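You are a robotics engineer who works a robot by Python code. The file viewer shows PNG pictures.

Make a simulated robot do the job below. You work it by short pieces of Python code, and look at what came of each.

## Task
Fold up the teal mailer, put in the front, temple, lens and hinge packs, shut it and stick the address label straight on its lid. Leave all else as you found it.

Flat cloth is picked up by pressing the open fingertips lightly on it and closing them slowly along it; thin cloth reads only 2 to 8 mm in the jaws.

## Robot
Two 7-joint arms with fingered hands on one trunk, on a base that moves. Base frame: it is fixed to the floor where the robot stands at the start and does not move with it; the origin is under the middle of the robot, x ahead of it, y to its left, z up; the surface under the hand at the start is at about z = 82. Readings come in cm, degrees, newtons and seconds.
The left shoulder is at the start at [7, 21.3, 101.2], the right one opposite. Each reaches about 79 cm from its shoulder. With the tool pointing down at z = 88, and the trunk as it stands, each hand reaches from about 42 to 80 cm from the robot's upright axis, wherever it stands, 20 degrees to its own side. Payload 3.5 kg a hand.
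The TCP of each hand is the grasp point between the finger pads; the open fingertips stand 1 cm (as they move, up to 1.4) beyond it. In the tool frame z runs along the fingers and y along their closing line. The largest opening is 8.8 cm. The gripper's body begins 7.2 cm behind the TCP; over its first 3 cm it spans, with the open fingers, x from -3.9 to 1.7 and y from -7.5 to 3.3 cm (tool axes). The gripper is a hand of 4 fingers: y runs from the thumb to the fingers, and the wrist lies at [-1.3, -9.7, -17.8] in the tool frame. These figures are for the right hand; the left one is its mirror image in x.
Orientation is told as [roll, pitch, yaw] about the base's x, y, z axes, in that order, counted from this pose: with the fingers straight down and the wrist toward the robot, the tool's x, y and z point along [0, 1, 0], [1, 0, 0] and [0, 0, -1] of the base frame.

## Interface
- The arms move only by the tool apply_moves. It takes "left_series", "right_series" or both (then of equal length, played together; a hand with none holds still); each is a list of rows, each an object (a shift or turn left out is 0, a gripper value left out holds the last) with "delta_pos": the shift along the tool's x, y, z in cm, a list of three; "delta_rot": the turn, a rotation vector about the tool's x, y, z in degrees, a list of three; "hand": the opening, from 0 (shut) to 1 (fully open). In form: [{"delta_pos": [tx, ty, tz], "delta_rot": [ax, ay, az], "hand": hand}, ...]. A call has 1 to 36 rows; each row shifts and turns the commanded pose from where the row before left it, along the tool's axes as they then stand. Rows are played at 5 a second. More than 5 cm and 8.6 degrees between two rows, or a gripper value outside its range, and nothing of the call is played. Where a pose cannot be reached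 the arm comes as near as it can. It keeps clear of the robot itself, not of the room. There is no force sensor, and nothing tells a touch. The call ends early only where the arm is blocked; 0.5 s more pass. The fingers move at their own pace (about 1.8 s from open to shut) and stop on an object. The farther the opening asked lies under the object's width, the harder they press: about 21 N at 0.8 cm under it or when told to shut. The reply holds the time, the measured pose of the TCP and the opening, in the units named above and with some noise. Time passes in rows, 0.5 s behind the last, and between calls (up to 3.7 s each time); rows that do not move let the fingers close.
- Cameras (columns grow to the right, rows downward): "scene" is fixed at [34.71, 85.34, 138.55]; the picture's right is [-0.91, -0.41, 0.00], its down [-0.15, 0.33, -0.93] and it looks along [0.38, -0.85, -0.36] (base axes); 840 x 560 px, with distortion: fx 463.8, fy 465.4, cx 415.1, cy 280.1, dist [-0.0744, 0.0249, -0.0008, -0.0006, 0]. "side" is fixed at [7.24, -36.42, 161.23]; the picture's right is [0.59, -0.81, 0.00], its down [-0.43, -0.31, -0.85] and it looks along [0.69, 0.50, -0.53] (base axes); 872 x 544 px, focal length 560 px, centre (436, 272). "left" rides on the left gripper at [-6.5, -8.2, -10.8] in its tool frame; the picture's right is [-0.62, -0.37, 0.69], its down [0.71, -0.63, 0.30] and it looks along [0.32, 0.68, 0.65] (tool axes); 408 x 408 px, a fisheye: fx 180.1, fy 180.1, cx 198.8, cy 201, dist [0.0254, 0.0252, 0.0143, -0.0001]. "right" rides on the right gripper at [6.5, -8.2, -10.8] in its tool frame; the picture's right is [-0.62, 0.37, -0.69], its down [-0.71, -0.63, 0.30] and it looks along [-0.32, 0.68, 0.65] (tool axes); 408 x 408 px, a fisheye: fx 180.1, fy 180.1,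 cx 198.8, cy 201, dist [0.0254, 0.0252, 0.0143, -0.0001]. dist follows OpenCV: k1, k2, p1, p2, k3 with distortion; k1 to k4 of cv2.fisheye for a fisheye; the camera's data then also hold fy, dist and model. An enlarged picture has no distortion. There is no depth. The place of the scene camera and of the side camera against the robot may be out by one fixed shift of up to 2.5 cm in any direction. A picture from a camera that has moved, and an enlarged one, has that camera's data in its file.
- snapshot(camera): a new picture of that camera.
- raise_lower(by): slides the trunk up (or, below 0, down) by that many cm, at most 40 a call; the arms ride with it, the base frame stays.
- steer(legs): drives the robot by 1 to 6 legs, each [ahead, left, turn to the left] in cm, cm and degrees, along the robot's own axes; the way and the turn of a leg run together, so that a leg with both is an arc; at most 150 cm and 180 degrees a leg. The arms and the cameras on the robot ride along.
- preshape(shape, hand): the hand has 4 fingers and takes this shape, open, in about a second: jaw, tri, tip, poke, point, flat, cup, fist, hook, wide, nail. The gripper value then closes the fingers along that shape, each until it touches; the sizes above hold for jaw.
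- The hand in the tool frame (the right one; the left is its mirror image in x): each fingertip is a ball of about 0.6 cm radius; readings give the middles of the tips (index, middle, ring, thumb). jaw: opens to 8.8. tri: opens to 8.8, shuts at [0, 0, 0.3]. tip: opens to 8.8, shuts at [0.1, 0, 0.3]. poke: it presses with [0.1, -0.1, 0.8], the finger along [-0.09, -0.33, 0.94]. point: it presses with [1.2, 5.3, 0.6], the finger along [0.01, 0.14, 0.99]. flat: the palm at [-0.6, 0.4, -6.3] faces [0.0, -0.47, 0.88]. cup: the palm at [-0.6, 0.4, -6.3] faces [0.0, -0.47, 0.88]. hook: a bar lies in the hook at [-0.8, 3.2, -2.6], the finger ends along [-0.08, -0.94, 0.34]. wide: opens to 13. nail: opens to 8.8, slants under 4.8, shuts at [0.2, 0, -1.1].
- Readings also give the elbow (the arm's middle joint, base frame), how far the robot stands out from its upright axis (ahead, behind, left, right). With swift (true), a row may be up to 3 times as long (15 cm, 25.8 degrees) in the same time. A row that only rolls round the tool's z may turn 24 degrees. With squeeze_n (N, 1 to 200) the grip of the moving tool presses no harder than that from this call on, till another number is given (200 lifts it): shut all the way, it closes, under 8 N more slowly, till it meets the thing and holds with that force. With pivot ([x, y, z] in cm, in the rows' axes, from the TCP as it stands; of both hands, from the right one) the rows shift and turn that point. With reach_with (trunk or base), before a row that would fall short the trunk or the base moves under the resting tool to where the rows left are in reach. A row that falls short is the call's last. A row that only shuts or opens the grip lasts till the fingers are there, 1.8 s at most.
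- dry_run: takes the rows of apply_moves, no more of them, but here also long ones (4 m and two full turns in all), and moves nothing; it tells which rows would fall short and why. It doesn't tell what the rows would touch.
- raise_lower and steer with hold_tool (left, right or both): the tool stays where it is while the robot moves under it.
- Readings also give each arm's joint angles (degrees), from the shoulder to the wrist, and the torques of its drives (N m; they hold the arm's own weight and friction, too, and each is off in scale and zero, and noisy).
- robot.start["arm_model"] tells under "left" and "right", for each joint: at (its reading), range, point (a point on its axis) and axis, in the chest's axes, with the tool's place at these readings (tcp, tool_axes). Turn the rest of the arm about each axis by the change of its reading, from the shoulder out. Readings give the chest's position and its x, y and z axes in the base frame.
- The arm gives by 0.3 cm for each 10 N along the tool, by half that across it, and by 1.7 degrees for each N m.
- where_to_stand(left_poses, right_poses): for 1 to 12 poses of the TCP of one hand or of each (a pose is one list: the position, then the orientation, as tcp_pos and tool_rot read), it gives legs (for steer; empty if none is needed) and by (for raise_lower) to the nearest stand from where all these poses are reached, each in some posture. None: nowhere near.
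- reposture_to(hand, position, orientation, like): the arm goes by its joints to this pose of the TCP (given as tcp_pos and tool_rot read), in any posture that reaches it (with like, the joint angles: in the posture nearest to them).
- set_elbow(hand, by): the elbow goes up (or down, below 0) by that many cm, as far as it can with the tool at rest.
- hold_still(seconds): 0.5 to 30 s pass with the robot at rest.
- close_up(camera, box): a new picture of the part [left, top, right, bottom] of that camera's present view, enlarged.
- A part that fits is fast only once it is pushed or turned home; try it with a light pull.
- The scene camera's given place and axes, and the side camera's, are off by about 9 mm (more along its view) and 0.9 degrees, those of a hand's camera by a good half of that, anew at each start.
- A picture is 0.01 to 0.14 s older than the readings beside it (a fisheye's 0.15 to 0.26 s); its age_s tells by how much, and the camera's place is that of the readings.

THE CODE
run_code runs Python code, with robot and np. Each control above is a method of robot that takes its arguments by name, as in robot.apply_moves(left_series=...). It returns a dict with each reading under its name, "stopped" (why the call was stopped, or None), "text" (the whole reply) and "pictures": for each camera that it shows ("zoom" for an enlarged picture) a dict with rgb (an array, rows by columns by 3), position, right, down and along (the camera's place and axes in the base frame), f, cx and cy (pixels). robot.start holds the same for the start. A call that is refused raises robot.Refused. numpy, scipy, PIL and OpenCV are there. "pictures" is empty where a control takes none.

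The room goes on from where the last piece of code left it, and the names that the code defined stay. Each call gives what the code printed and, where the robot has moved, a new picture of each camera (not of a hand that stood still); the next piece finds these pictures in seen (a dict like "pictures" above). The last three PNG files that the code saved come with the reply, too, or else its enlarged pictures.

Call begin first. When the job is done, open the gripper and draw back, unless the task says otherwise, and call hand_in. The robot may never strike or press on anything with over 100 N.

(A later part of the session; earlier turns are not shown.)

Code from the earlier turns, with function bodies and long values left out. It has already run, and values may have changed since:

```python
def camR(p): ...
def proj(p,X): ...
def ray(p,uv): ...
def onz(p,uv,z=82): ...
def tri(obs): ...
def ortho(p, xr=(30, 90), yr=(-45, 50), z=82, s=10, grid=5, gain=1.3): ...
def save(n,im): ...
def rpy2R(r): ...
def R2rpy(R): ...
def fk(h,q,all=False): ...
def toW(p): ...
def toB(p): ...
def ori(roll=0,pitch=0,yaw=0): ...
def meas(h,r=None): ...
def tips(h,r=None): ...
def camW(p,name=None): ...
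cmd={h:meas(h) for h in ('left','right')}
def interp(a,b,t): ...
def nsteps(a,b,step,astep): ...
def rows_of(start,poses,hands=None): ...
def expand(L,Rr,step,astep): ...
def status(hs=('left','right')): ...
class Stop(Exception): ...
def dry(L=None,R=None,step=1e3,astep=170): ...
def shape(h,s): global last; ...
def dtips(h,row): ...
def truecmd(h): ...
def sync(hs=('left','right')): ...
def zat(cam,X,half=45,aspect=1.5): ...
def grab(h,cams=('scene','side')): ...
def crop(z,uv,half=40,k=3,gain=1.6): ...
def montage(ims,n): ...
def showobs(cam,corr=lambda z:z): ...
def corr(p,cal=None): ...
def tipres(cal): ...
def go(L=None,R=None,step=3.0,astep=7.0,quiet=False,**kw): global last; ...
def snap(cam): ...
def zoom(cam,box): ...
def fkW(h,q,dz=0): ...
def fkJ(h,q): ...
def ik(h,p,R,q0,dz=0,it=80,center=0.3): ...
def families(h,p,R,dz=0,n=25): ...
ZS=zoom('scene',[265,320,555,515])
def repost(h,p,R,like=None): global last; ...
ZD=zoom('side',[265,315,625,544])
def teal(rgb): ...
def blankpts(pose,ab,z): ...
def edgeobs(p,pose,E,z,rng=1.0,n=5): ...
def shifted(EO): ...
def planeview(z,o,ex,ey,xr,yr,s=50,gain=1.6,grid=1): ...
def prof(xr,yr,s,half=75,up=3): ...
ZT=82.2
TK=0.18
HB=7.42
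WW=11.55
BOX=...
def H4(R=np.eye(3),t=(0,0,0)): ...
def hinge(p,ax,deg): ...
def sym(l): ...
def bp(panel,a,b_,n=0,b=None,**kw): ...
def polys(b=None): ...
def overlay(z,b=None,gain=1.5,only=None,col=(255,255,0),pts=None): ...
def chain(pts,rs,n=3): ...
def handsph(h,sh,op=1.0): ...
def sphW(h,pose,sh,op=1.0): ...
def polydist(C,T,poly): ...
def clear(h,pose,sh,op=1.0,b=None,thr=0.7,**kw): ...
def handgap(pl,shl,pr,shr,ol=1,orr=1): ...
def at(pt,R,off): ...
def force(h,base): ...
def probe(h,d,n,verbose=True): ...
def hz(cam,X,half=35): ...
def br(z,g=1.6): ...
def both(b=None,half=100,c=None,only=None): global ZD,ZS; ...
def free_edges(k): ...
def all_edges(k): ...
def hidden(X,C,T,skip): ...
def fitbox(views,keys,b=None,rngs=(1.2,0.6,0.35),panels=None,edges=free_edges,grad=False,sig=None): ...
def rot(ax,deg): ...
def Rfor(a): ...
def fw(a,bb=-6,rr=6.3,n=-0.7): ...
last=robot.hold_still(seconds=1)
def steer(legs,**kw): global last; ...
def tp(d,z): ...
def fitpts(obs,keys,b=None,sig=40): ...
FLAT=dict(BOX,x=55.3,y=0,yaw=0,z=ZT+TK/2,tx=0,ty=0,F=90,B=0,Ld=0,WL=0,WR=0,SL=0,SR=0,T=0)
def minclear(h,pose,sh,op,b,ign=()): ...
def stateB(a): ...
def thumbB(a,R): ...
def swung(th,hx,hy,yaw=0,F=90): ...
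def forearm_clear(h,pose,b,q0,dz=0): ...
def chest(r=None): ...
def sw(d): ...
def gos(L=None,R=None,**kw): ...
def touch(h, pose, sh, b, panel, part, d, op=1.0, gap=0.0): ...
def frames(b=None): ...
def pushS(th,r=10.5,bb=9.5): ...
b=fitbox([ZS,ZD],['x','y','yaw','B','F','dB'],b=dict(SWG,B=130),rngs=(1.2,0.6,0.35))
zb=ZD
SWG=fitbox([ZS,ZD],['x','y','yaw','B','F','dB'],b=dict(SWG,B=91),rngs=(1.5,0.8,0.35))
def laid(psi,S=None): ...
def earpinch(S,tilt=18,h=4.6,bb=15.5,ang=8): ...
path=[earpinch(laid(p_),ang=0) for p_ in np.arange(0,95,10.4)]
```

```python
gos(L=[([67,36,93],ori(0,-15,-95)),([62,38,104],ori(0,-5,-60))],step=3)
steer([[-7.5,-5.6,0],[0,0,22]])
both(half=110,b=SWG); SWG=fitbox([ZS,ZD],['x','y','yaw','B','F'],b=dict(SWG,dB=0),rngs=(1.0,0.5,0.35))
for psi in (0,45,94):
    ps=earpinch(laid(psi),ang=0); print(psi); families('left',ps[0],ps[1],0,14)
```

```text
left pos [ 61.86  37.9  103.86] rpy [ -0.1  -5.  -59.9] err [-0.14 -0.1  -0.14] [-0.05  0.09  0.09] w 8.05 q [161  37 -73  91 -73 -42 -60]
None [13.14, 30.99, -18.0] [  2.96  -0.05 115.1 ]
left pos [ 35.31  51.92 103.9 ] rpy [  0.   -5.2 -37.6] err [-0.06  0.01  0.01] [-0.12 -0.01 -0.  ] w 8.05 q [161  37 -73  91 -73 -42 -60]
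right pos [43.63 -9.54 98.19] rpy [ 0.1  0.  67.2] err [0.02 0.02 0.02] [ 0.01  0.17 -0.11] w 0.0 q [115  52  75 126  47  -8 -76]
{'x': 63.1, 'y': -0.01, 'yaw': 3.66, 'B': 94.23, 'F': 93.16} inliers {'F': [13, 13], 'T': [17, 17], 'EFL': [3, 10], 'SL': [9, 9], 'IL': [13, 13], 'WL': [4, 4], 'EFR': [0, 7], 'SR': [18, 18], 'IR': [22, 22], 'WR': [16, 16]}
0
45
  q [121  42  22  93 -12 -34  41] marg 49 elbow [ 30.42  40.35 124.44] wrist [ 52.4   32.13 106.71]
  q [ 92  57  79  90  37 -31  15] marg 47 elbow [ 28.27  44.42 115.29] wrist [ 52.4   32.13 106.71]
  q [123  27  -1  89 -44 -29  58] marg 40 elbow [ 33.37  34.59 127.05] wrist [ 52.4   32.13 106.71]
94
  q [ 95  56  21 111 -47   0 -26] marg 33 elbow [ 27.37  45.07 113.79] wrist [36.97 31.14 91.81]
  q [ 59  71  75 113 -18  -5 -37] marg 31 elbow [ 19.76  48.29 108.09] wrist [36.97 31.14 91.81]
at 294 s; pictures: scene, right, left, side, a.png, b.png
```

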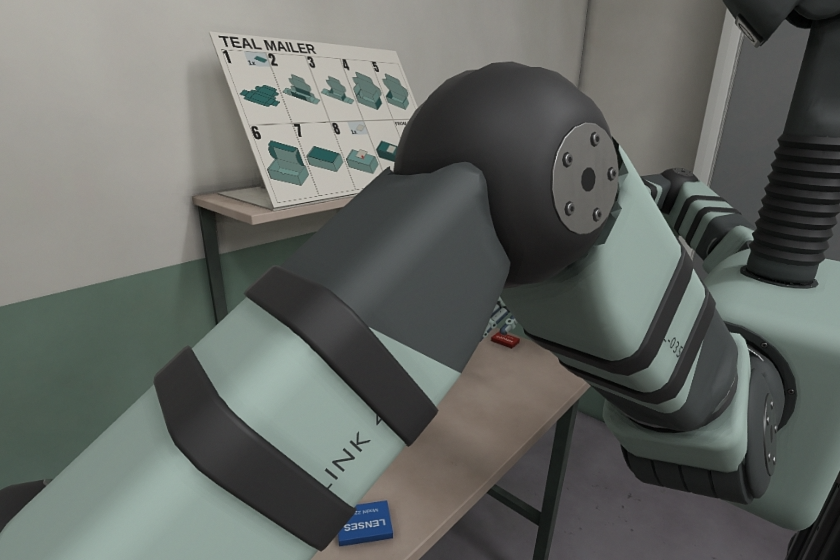

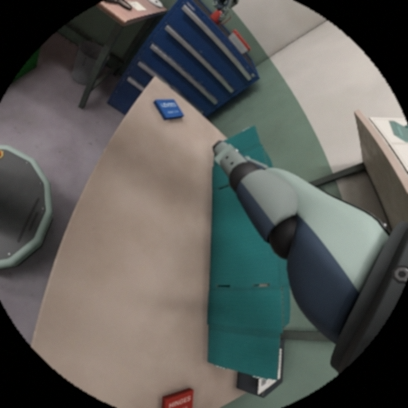

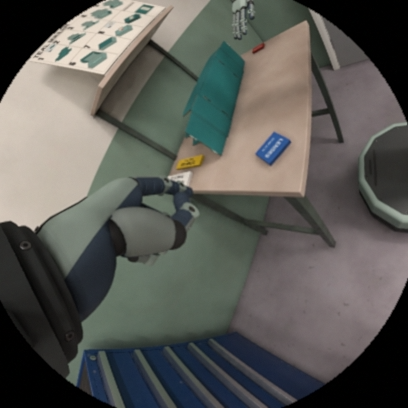

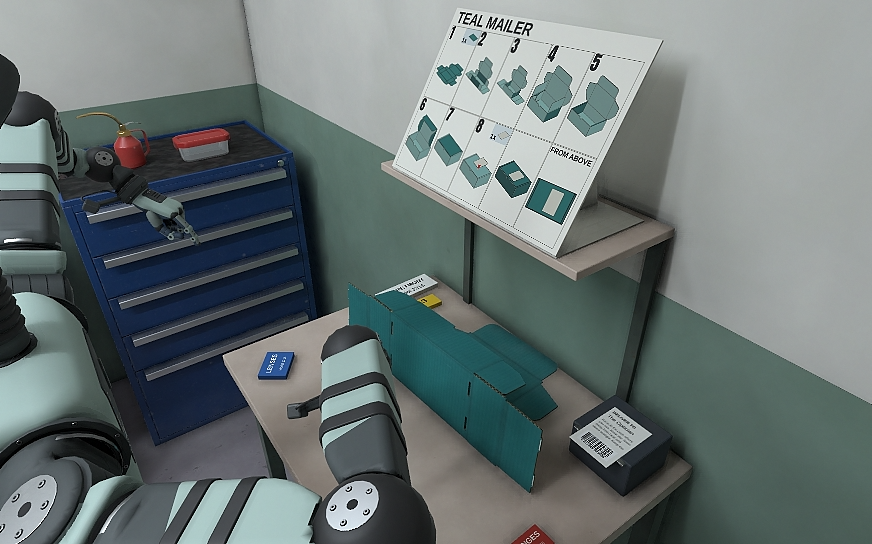

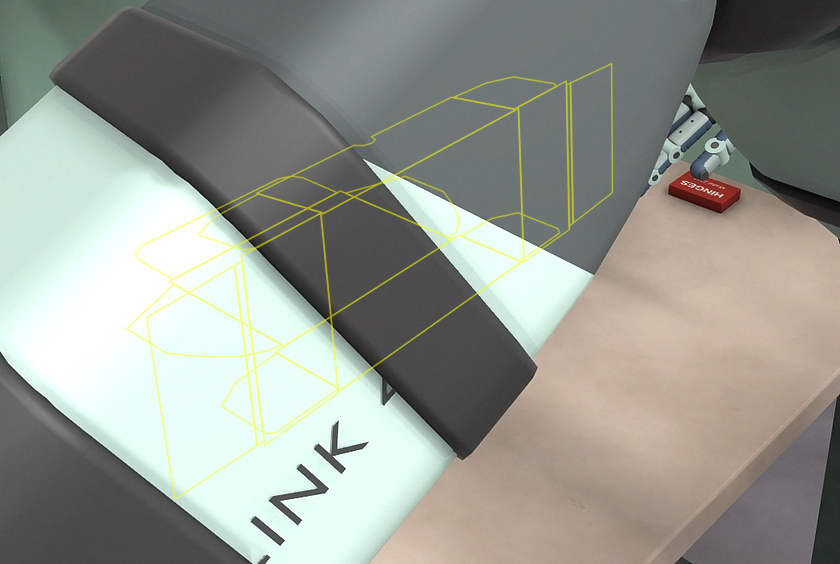

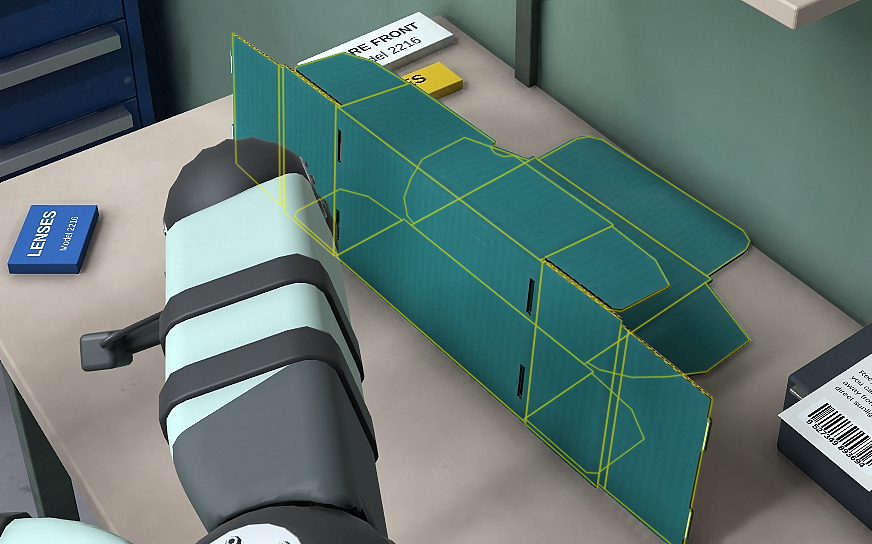

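```python
def track(h,path,q0,center=0.3):
    q=np.array(q0,float); out=[]
    for ps in path:
        q,e,m,P=ik(h,ps[0],ps[1],q,it=40,center=center); out.append((np.round(q).astype(int).tolist(),round(e,1),round(m)))
    return out
for cx,tl in ((11,18),(12,14),(13,18)):
    CH=(np.array([cx,0,115.]),np.eye(3))
    path=[earpinch(laid(p_),ang=0,tilt=tl) for p_ in (94,70,45,20,0)]
    print(cx,tl); [print('  ',o) for o in track('left',path,[80,60,50,110,-30,0,-30])]
CH=None
for tl in (14,18): print([clear('left',earpinch(laid(p_),ang=0,tilt=tl),'jaw',0.3,b=laid(p_),thr=1.5) for p_ in (0,94)])
```

```text
11 18
   ([76, 76, 41, 126, -33, -3, -45], 0.0, 18)
   ([99, 82, 51, 129, 8, -3, -8], 0.0, 15)
   ([108, 68, 59, 113, 28, -24, 21], 0.0, 31)
   ([106, 48, 58, 81, 35, -54, 35], 0.0, 49)
   ([97, 26, 47, 42, 26, -88, 49], 0.0, 27)
12 14
   ([72, 75, 41, 125, -39, -7, -45], 0.0, 19)
   ([96, 84, 50, 130, 3, -3, -10], 0.0, 14)
   ([106, 72, 60, 117, 25, -21, 23], 0.0, 27)
   ([106, 53, 60, 88, 33, -48, 39], 0.0, 51)
   ([99, 32, 52, 53, 34, -79, 47], 0.0, 36)
13 18
   ([75, 78, 39, 129, -34, -3, -49], 0.0, 15)
   ([98, 85, 51, 132, 9, -2, -11], 0.0, 12)
   ([107, 72, 60, 117, 30, -22, 21], 0.0, 27)
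   ([107, 52, 60, 87, 36, -51, 35], 0.0, 48)
   ([100, 30, 49, 52, 34, -82, 43], 0.0, 33)
[{'index-EFL': 1.2, 'mid-EFL': 1.2, 'ring f-EFL': 1.2, 'thumb-EFL': 1.3, 'ring f-SL': 1.5}, {'index-EFL': 1.2, 'mid-EFL': 1.2, 'ring f-EFL': 1.2, 'thumb-EFL': 1.3, 'ring f-SL': 1.5}]
[{'index-EFL': 1.2, 'mid-EFL': 1.2, 'ring f-EFL': 1.2, 'thumb-EFL': 1.3}, {'index-EFL': 1.2, 'mid-EFL': 1.2, 'ring f-EFL': 1.2, 'thumb-EFL': 1.3}]
at 294 s; pictures: none, as the robot has not moved
```

```python
gos(R=[([40,-26,102],ori(0,0,50))],L=[([42,40,106],ori(0,0,-30))],step=4)
steer([[8.5,0,0]])
shape('left','jaw'); go(L=[(None,None,0.4)],quiet=True)
e0=earpinch(laid(0),ang=0,tilt=15); pre=(e0[0]+[-1,9,1],e0[1]); mid=earpinch(laid(45),ang=0,tilt=15); mid=(np.array([55,32,104.]),mid[1])
path=[earpinch(laid(p_),ang=0,tilt=15) for p_ in np.linspace(0,94,11)]
print(dry(L=[mid,pre]+path).split('fingertips')[0])
```

```text
left pos [ 42.09  40.05 106.08] rpy [ -0.   -0.1 -30. ] err [0.09 0.05 0.08] [-0.05 -0.09 -0.  ] w 8.05 q [156  10 -62 113 -64 -26 -51]
right pos [ 40.12 -25.94 102.  ] rpy [ 0.1  0.2 50.3] err [0.12 0.06 0.  ] [-0.09  0.2   0.3 ] w 0.0 q [131  84  74 132  68 -19 -83]
None [21.24, 28.86, -18.1] [ 11.43  -0.26 115.01]
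left pos [ 50.64  40.03 105.97] rpy [ -0.   -0.1 -30. ] err [ 0.02 -0.06  0.06] [-0.01  0.09  0.02] w 8.05 q [155  10 -62 113 -64 -26 -51]
right pos [ 48.76 -25.99 102.  ] rpy [ 0.2  0.2 50.3] err [0.14 0.04 0.01] [0.02 0.15 0.05] w 0.0 q [131  84  74 132  68 -19 -83]
left jaw [[-0.55, 4.67, 0.31], [0.86, 4.56, 0.45], [2.31, 4.0, 0.25], [-0.12, -4.71, 0.22]] None
every row is in reach
left
at 302 s; pictures: scene, right, left, side
```

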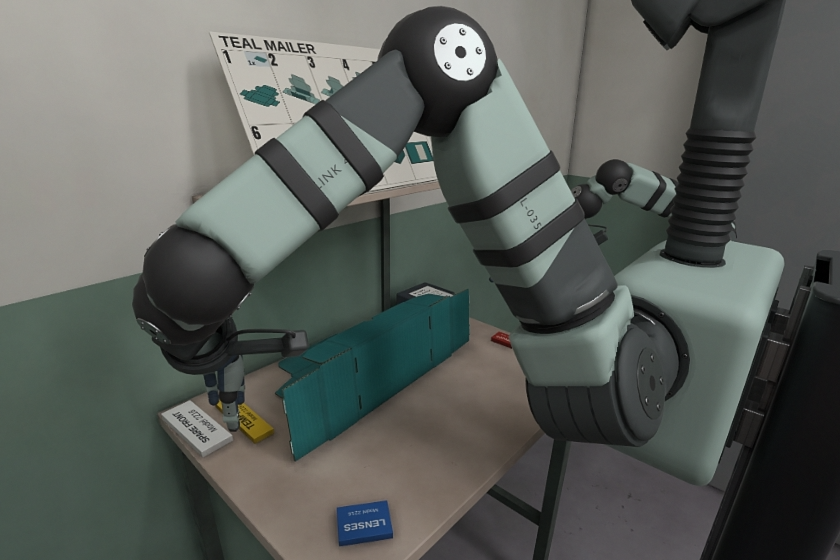

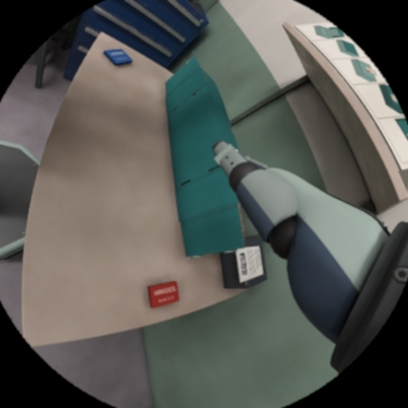

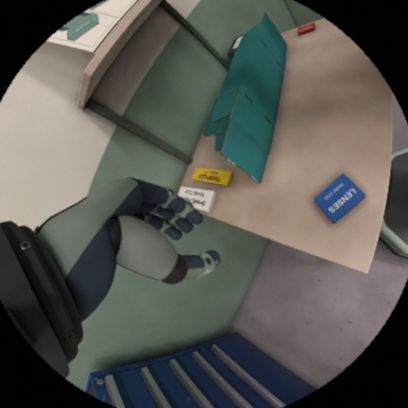

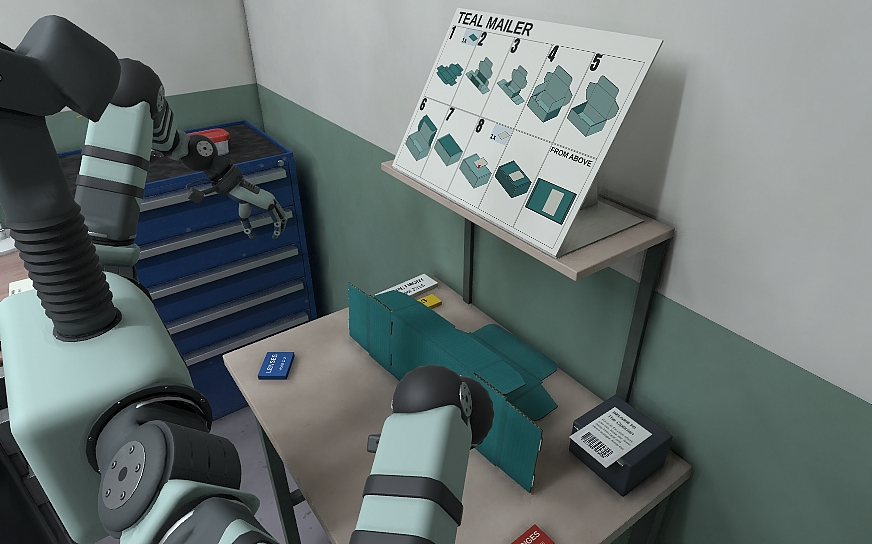

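```python
last=robot.set_elbow(hand='left',by=-14); print(toW(last['left_elbow'])); sync(['left'])
def sweep(h,wps,sh,op,b,thr=0.8,step=1.5):
    out,_=expand(wps if h=='left' else None,wps if h=='right' else None,step,6); worst={}
    for ps in out[h]:
        for k,v in clear(h,ps,sh,op,b=b,thr=thr).items(): worst[k]=min(v,worst.get(k,9))
    return worst
wps=[mid,(np.array([68.5,30,104.]),e0[1]),(e0[0]-e0[1][:,2]*9,e0[1]),e0]
print(sweep('left',wps,'jaw',0.4,laid(0),1.5))
gos(L=wps[:3],step=3); print(toW(last['left_elbow']))
gos(L=wps[3:],step=1.5)
both(half=100,b=SWG,c=[66,8,92])
```

```text
[ 36.23  27.13 137.97]
{'wrist-shelf': 1.5, 'ring f-SL': 1.5}
NOT MOVED: left hand would fall short: row 2 (row 2: joint 6 at its end (1 is at the shoulder); short by 0.5 cm and 2.0 degrees; another posture of the arm reaches the last pose; with reach_with the robot looks for a place from which the rows are in reach)
left 
Traceback (most recent call last):
  File "code76", line 10, in <module>
    gos(L=wps[:3],step=3); print(toW(last['left_elbow']))
    ~~~^^^^^^^^^^^^^^^^^^
  File "code58", line 5, in gos
    print('NOT MOVED:',t.split('fingertips')[0][:500]); raise Stop()
                                                        ^^^^^^^^^^^^
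Stop
at 303 s; pictures: scene, side
```

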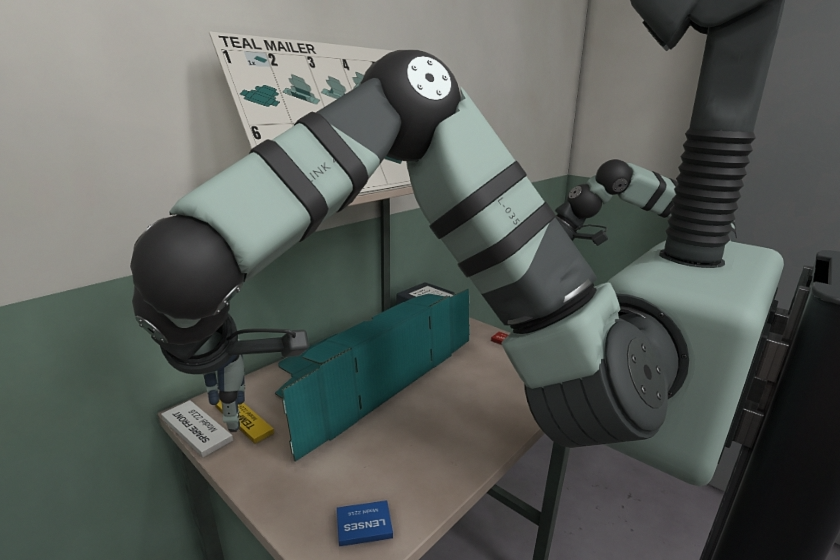

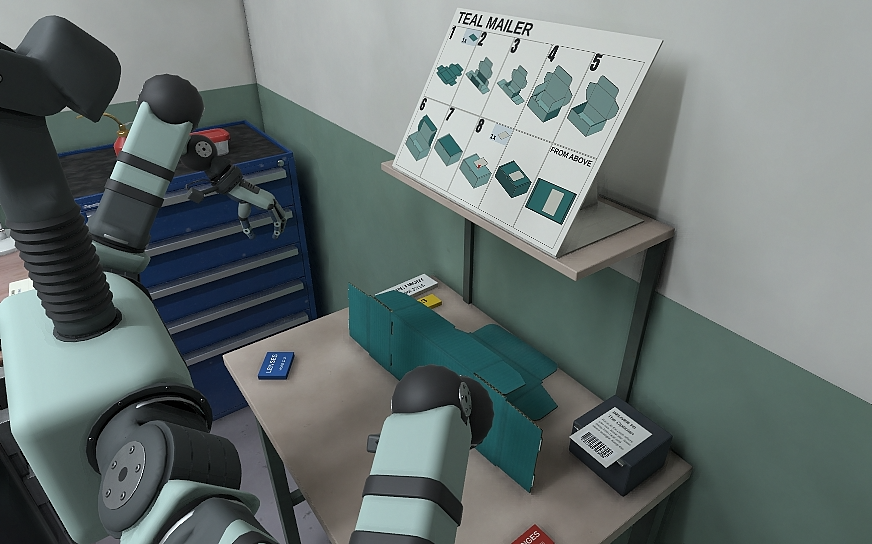

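```python
pm=np.array([50,36,107.]); q,e,m,P=ik('left',pm,mid[1],[106,68,59,113,28,-24,21]); print(q,e,m,P[3])
repost('left',pm,mid[1],like=q)
wps=[(np.array([62,27,104.]),interp(mid,e0,0.8)[1]),(np.array([68.5,24,102.]),e0[1]),(e0[0]-e0[1][:,2]*6,e0[1]),e0]
print(sweep('left',wps,'jaw',0.4,laid(0),1.5)); print(dry(L=wps+path).split('fingertips')[0])
```

```text
[124.99  88.38  73.42  89.29  84.   -49.28 -17.24] 0.3019776087563933 0.0 [ 21.63  50.59 116.38]
left pos [ 49.98  36.02 107.  ] rpy [-74.8  52.5   4.2] err [-0.04  0.01 -0.01] [-0.12  0.11  0.19] w 3.56 q [165  88  33  90  84 -50 -16]
{'ring f-SL': 1.5}
every row is in reach
left
at 308 s; pictures: scene, left, side
```

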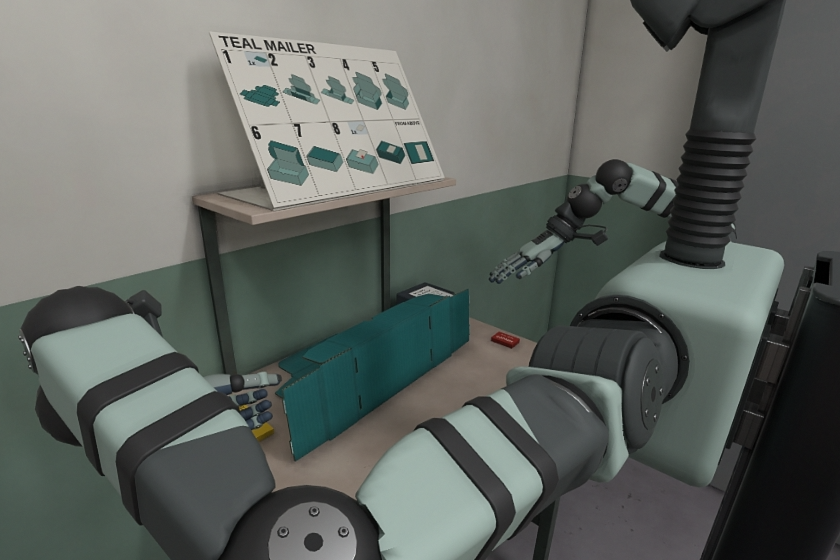

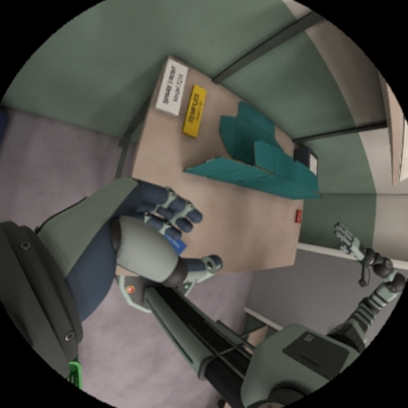

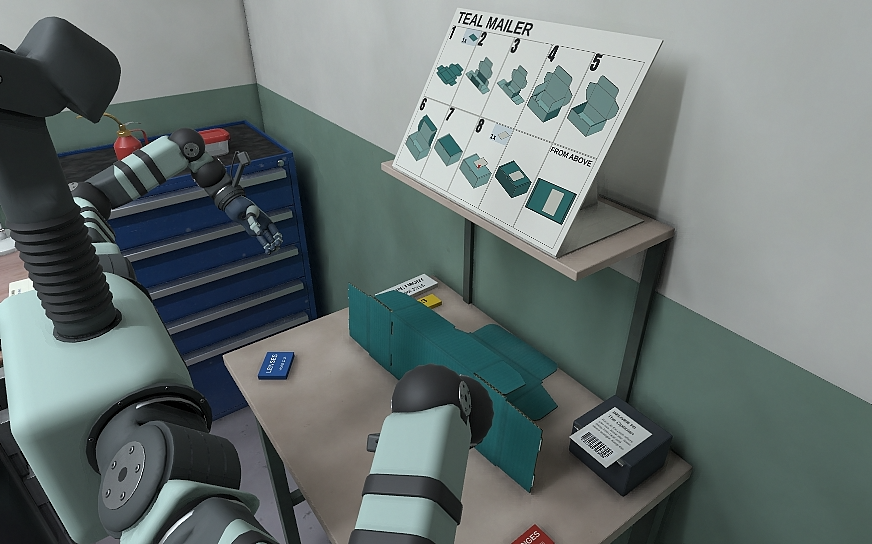

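```python
DZ=np.array([0,0,-0.15])
go(L=wps[:3],step=3); go(L=[(e0[0]+DZ,e0[1])],step=1.5)
za=zat('side',e0[0],45)
go(L=[(None,None,0.0)],squeeze_n=12); print(last['left_fingertips'])
both(half=100,b=SWG,c=[66,8,92]); save('a.png',overlay(za,SWG)); save('c.png',overlay(hz('left',e0[0],90),SWG))
```

```text
left pos [69.01 21.53 96.29] rpy [ 102.9   82.5 -178.5] err [ 0.08 -0.18 -0.06] [-0.03  0.11 -0.04] w 3.56 q [ 94  25  41  27  32 -99  40]
left pos [67.7  15.56 96.22] rpy [ 102.6   82.5 -178.9] err [-0.05 -0.26 -0.15] [ 0.01  0.11 -0.14] w 3.56 q [ 98  28  53  45  46 -83  34]
left pos [67.71 15.77 96.26] rpy [ 102.8   82.4 -178.6] err [-0.05 -0.06 -0.11] [-0.02  0.21 -0.04] w 0.0 q [ 98  28  52  45  46 -83  34]
[[-0.88, 0.01, 0.3], [0.86, 0.26, 0.26], [2.31, 0.3, 0.07], [-0.12, -0.83, 0.26]]
at 315 s; pictures: scene, left, side, b.png, a.png, c.png
```

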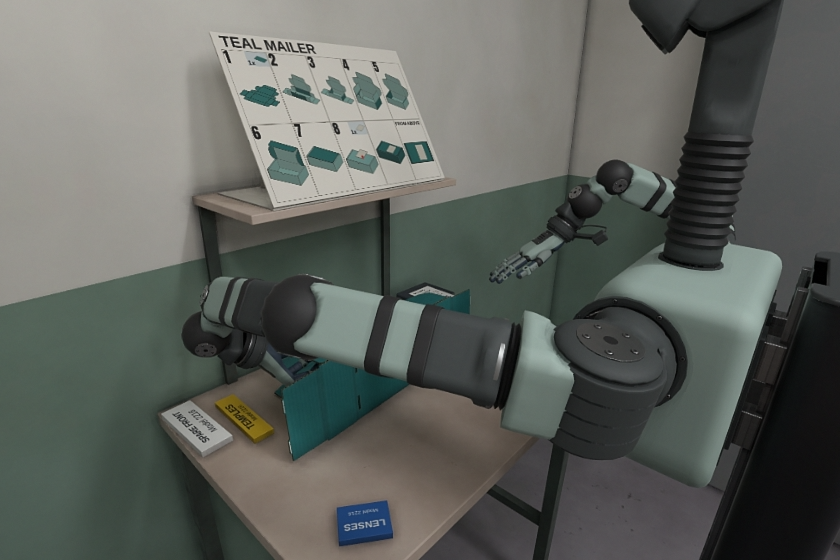

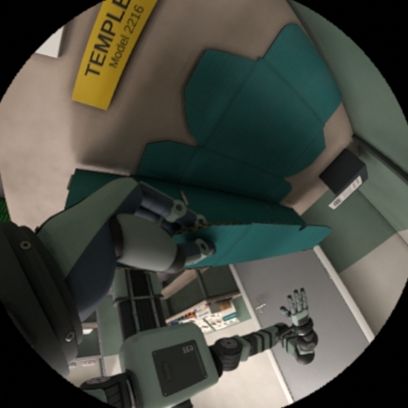

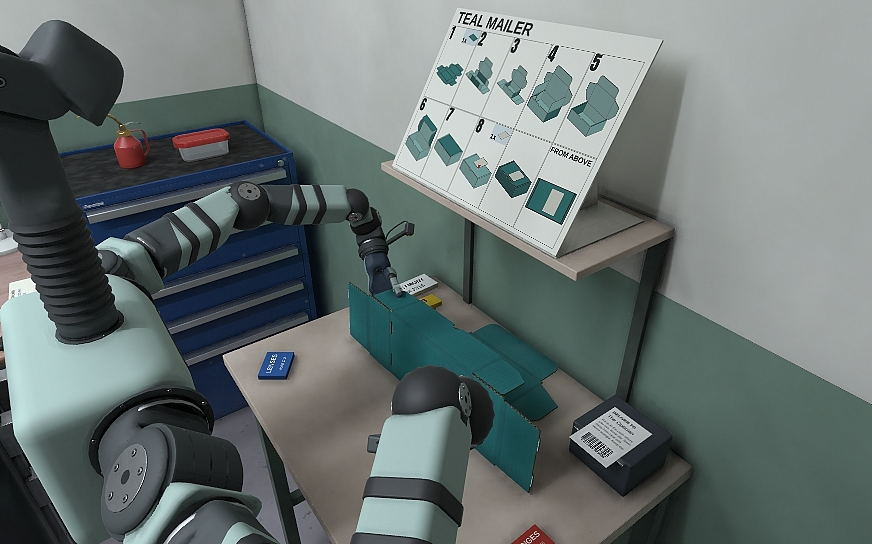

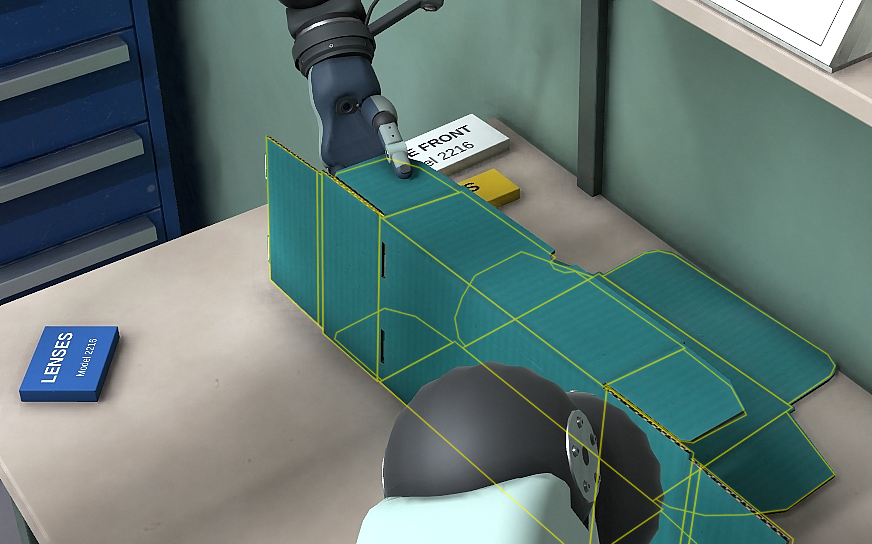

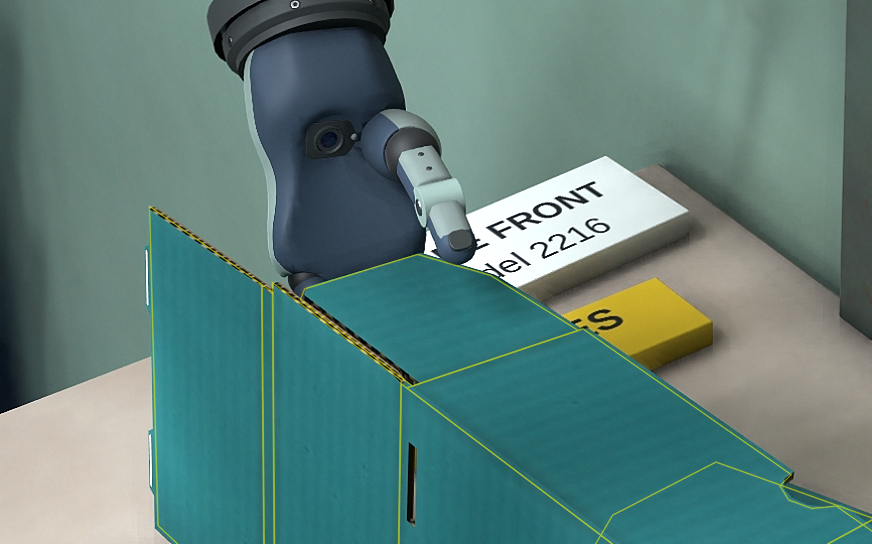

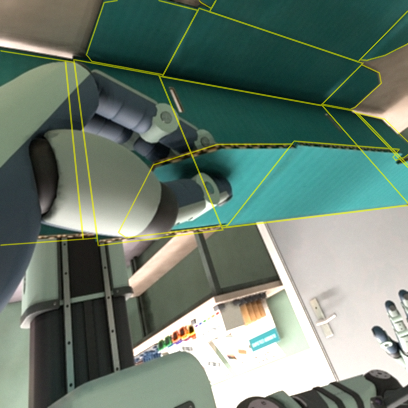

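```python
hg=np.array([SWG['x'],SWG['y'],82.1]); hax=rot([0,0,1],SWG['yaw'])@np.array([0,1.,0]); p1,R1_=cmd['left']
def lb(d): return (hg+rot(hax,-d)@(p1-hg),rot(hax,-d)@R1_)
gos(L=[lb(d) for d in np.arange(5,46,5)],step=1.3,astep=4)
both(half=120,b=dict(laid(45),B=88,dB=-39),c=[62,2,90])
```

```text
left pos [55.96 14.91 96.22] rpy [-74.5  52.5   4.1] err [-0.08 -0.16  0.03] [ 0.06  0.12 -0.14] w 0.0 q [ 96  73  73 116  32 -21  21]
at 319 s; pictures: scene, left, side, a.png, b.png
```

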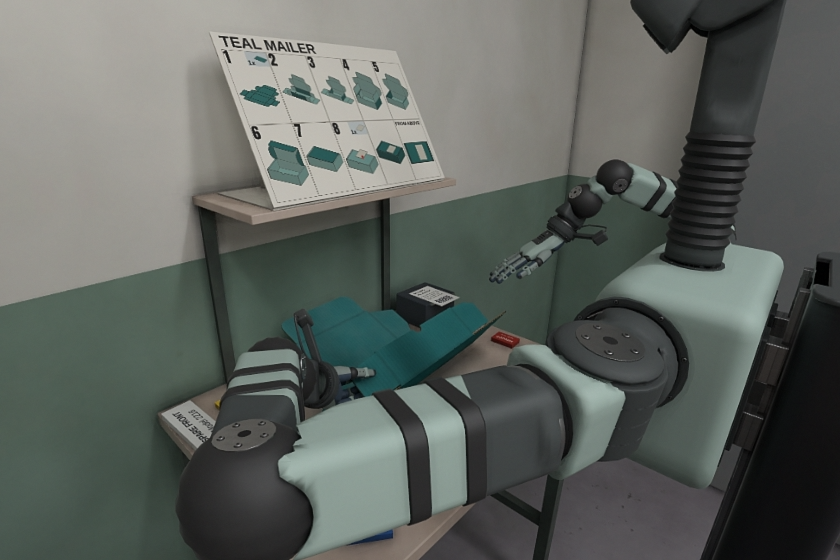

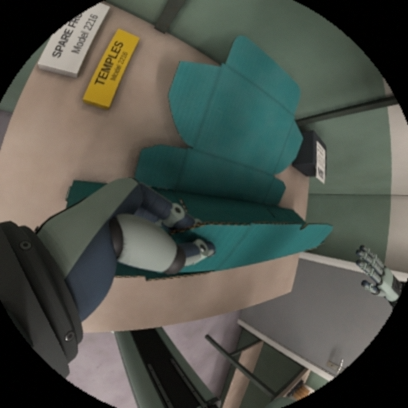

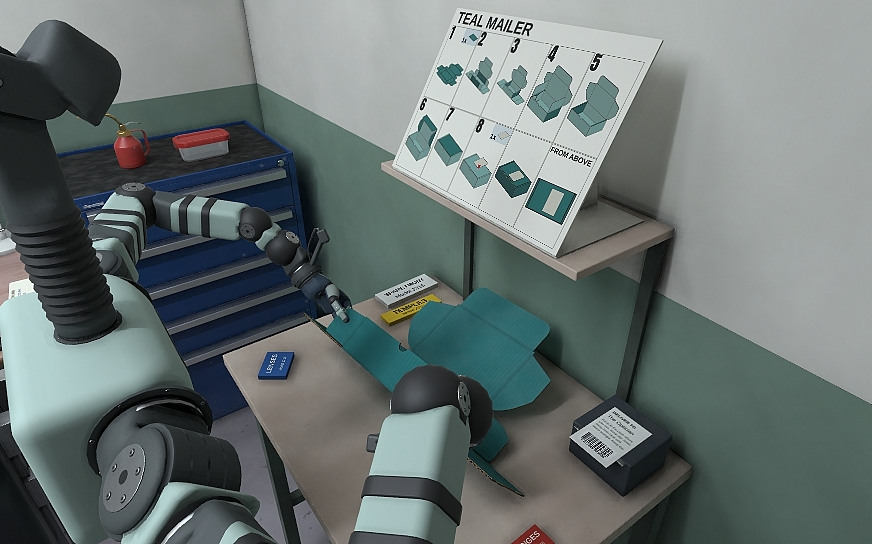

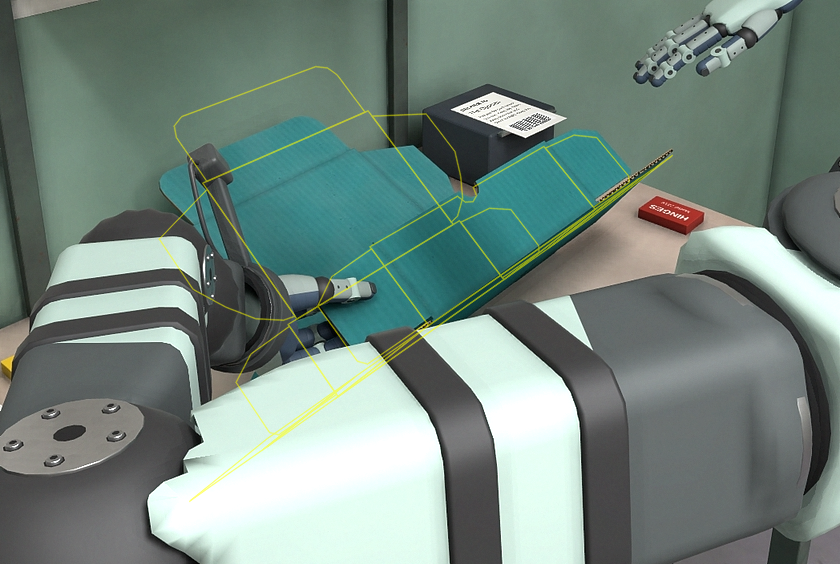

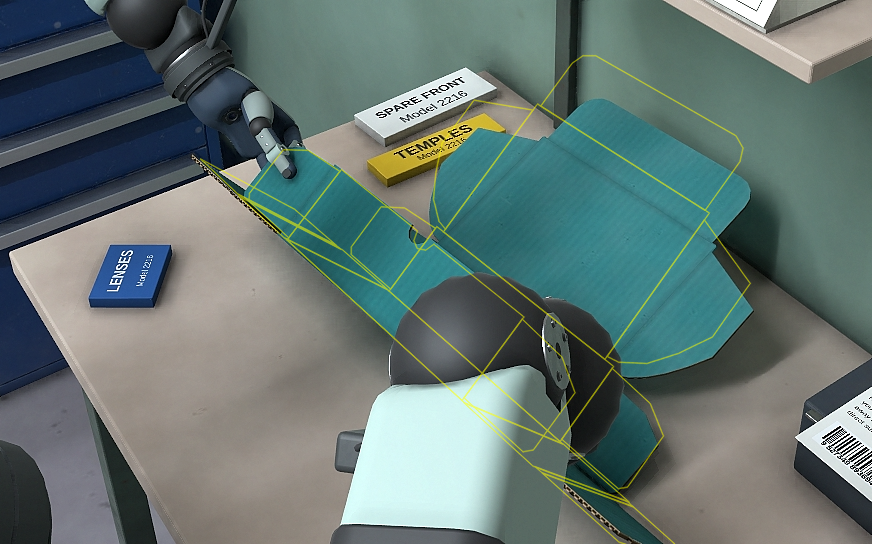

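```python
b=fitbox([ZS,ZD],['x','y','yaw','B','dB','Ld','T'],b=dict(SWG,B=80,dB=-31,Ld=-5),rngs=(2,1,0.4))
gos(L=[lb(d) for d in np.linspace(50,94,10)],step=1.3,astep=4)
UP=dict(FLAT,x=55.7,y=-0.5,yaw=3.6,B=84,F=92,Ld=-3)
both(half=125,b=UP,c=[60,0,93])
b=fitbox([ZS,ZD],['x','y','yaw','B','Ld','F','z','tx','ty'],b=UP,rngs=(2,1,0.4))
save('a.png',overlay(ZS,b)); save('b.png',overlay(ZD,b))
```

```text
{'x': 61.91, 'y': 0.22, 'yaw': 4.8, 'B': 77.05, 'dB': -23.72, 'Ld': 0.28, 'T': 0.0} inliers {'EFL': [15, 19], 'EFR': [3, 7], 'SR': [9, 18], 'IR': [25, 32], 'WR': [2, 3], 'F': [13, 13], 'EBL': [2, 2], 'SL': [0, 9], 'IL': [6, 10], 'WL': [23, 23], 'EBR': [8, 8]}
left pos [47.46 14.35 86.63] rpy [-74.8   3.6   3.8] err [-0.05 -0.18 -0.12] [ 0.17  0.23 -0.17] w 0.0 q [ 66  78  51 126 -33  -6 -46]
{'x': 55.25, 'y': -0.59, 'yaw': 2.97, 'B': 81.2, 'Ld': -0.64, 'F': 89.24, 'z': 82.3, 'tx': 0.11, 'ty': 0.73} inliers {'F': [34, 34], 'T': [15, 16], 'EFL': [18, 18], 'EBL': [26, 26], 'SL': [10, 10], 'IL': [22, 22], 'WL': [28, 29], 'EFR': [2, 2], 'EBR': [16, 20], 'IR': [24, 24], 'WR': [16, 21], 'SR': [1, 1]}
at 324 s; pictures: scene, left, side, a.png, b.png
```

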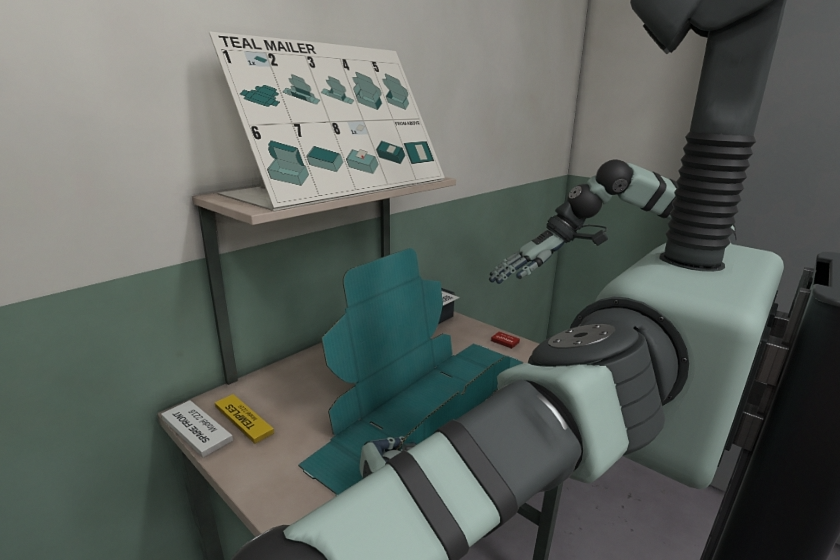

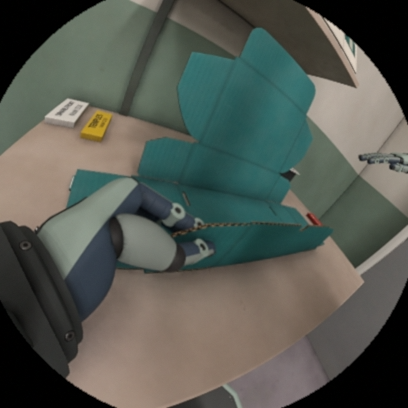

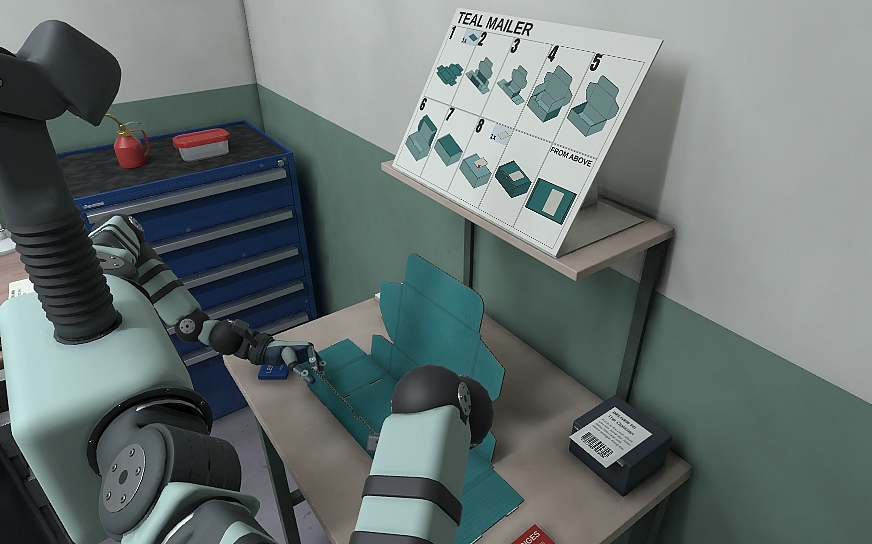

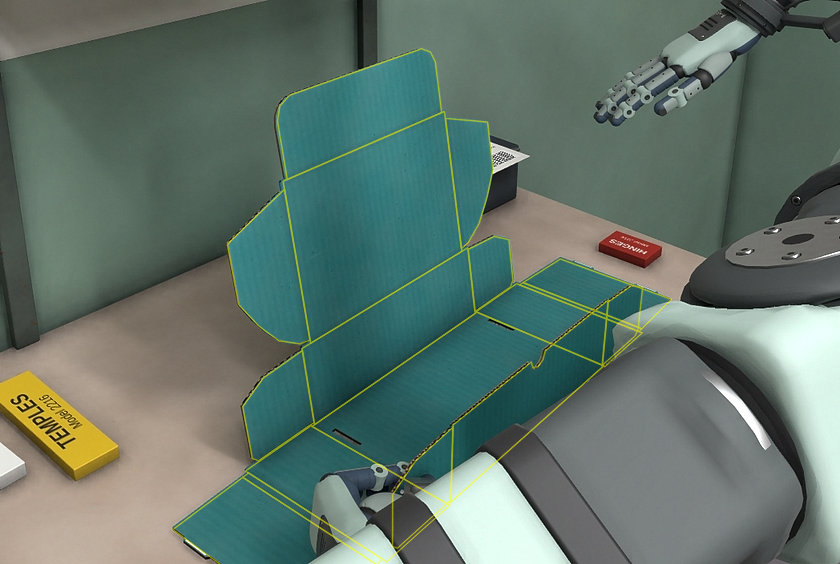

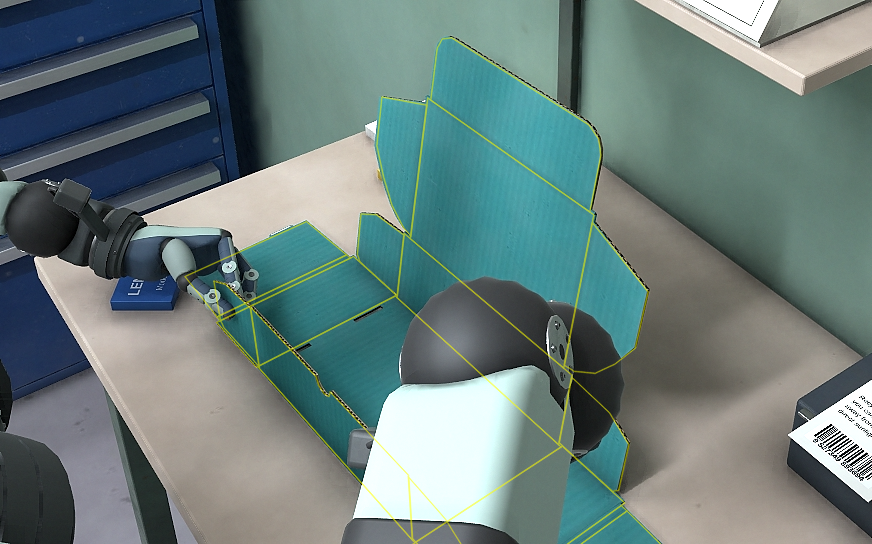

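```python
BOX.clear(); BOX.update(b); BOX.update(z=ZT+TK/2,tx=0,ty=0)
go(L=[(None,None,0.45)],squeeze_n=200,quiet=True)
gos(L=[(cmd['left'][0]-cmd['left'][1][:,2]*5+[0,0,1],None),([48,24,97],None),([48,26,99],ori(0,0,-45))],step=2.5)
shape('right','jaw'); shape('left','point'); go(R=[(None,None,1)],quiet=True)
both(half=125,c=[60,0,93]); BOX.update(fitbox([ZS,ZD],['x','y','yaw','B','Ld','F'],rngs=(1,0.5,0.35)))
def holdpose(h,a=-1.0,bb=-2.0,yaw=72):
    sg=1 if h=='right' else -1
    p=bp('base',a,bb*sg); p[2]=83.05
    return p,ori(0,0,BOX['yaw']+sg*yaw)
hp=holdpose('right'); print(clear('right',hp,'jaw',b=dict(BOX,B=95,EFL=130,EBL=130),thr=2))
TPL=np.array([-1.15,5.35,-0.05]); TPR=TPL*[-1,1,1]
def earpose(h,k,E,R,u=5.6,ht=4.7,S=None):
    sg=1 if k[2]=='L' else -1; sa=-1 if k[1]=='F' else 1
    S=dict(S or BOX); S[k]=E
    return at(bp(k,sa*(HB+ht),sg*(WW+u),-0.72,b=S),R,TPL if h=='left' else TPR),S
def earscore(h,k,Rf,hold,Es=(0,20,45,70,90,110,130)):
    w=(9,None)
    for E in Es:
        ps,S=earpose(h,k,E,Rf(E)); c=clear(h,ps,'point',b=S,thr=3)
        for kk,v in c.items():
            if kk=='index-'+k: v=v+1.2
            if v<w[0]: w=(v,kk,E)
        g=handgap(ps,'point',hold,'jaw') if h=='left' else handgap(hold,'jaw',ps,'point')
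        if g[0]-1.5<w[0]: w=(g[0]-1.5,'hands',E)
    return w
for k in ('EFL','EBL'):
    res=[]
    for y0 in (-20,-45,-70,-95):
        for y1 in (-45,-70,-95):
            for pt in (0,12,22):
                res.append((earscore('left',k,lambda E:ori(0,pt,BOX['yaw']+np.interp(E,[0,130],[y0,y1])),hp),y0,y1,pt))
    print(k); [print('  ',r_) for r_ in sorted(res,key=lambda r:-r[0][0])[:6]]
```

```text
left pos [47.98 26.05 99.14] rpy [  0.    0.4 -45.1] err [-0.02  0.05  0.14] [ 0.28  0.28 -0.1 ] w 3.94 q [ 97  88 105 136  67 -11 -80]
right jaw [[0.48, 5.1, 0.24], [-0.82, 5.24, 0.26], [-2.35, 5.28, -0.07], [1.06, -4.25, 0.27]] None
left point [[-1.16, 5.44, -0.14], [0.76, -0.52, -4.67], [2.19, -0.83, -4.68], [-1.48, 2.77, -2.22]] None
{'x': 55.3, 'y': -0.58, 'yaw': 2.85, 'B': 81.51, 'Ld': -1.66, 'F': 88.98} inliers {'F': [35, 35], 'EFR': [3, 3], 'EBR': [14, 19], 'SR': [0, 4], 'IR': [22, 24], 'WR': [15, 19], 'T': [12, 12], 'EFL': [11, 11], 'EBL': [13, 13], 'SL': [8, 8], 'IL': [13, 21], 'WL': [9, 9]}
{'index-base': -0.2, 'mid-base': -0.2, 'ring f-base': -0.2, 'thumb-base': -0.1, 'index-table': 0.0, 'mid-table': 0.0, 'ring f-table': 0.0, 'thumb-table': 0.1}
EFL
   ((1.0999999999999999, 'index-EFL', 0), -20, -95, 0)
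   ((1.0999999999999999, 'index-EFL', 45), -45, -95, 0)
   ((1.0999999999999999, 'index-EFL', 70), -70, -95, 0)
   ((1.0999999999999999, 'index-EFL', 0), -95, -95, 0)
   ((1.0, 'thumb-EFL', 130), -20, -70, 0)
   ((1.0, 'index-EFL', 0), -20, -95, 12)
EBL
   ((1.0999999999999999, 'index-EBL', 45), -20, -45, 12)
   ((1.0999999999999999, 'index-EBL', 20), -20, -70, 12)
   ((1.0999999999999999, 'index-EBL', 0), -45, -45, 12)
   ((1.0999999999999999, 'index-EBL', 0), -45, -70, 12)
   ((1.0999999999999999, 'index-EBL', 0), -70, -45, 12)
   ((1.0999999999999999, 'index-EBL', 0), -95, -45, 0)
at 333 s; pictures: scene, right, left, side, a.png, b.png
```

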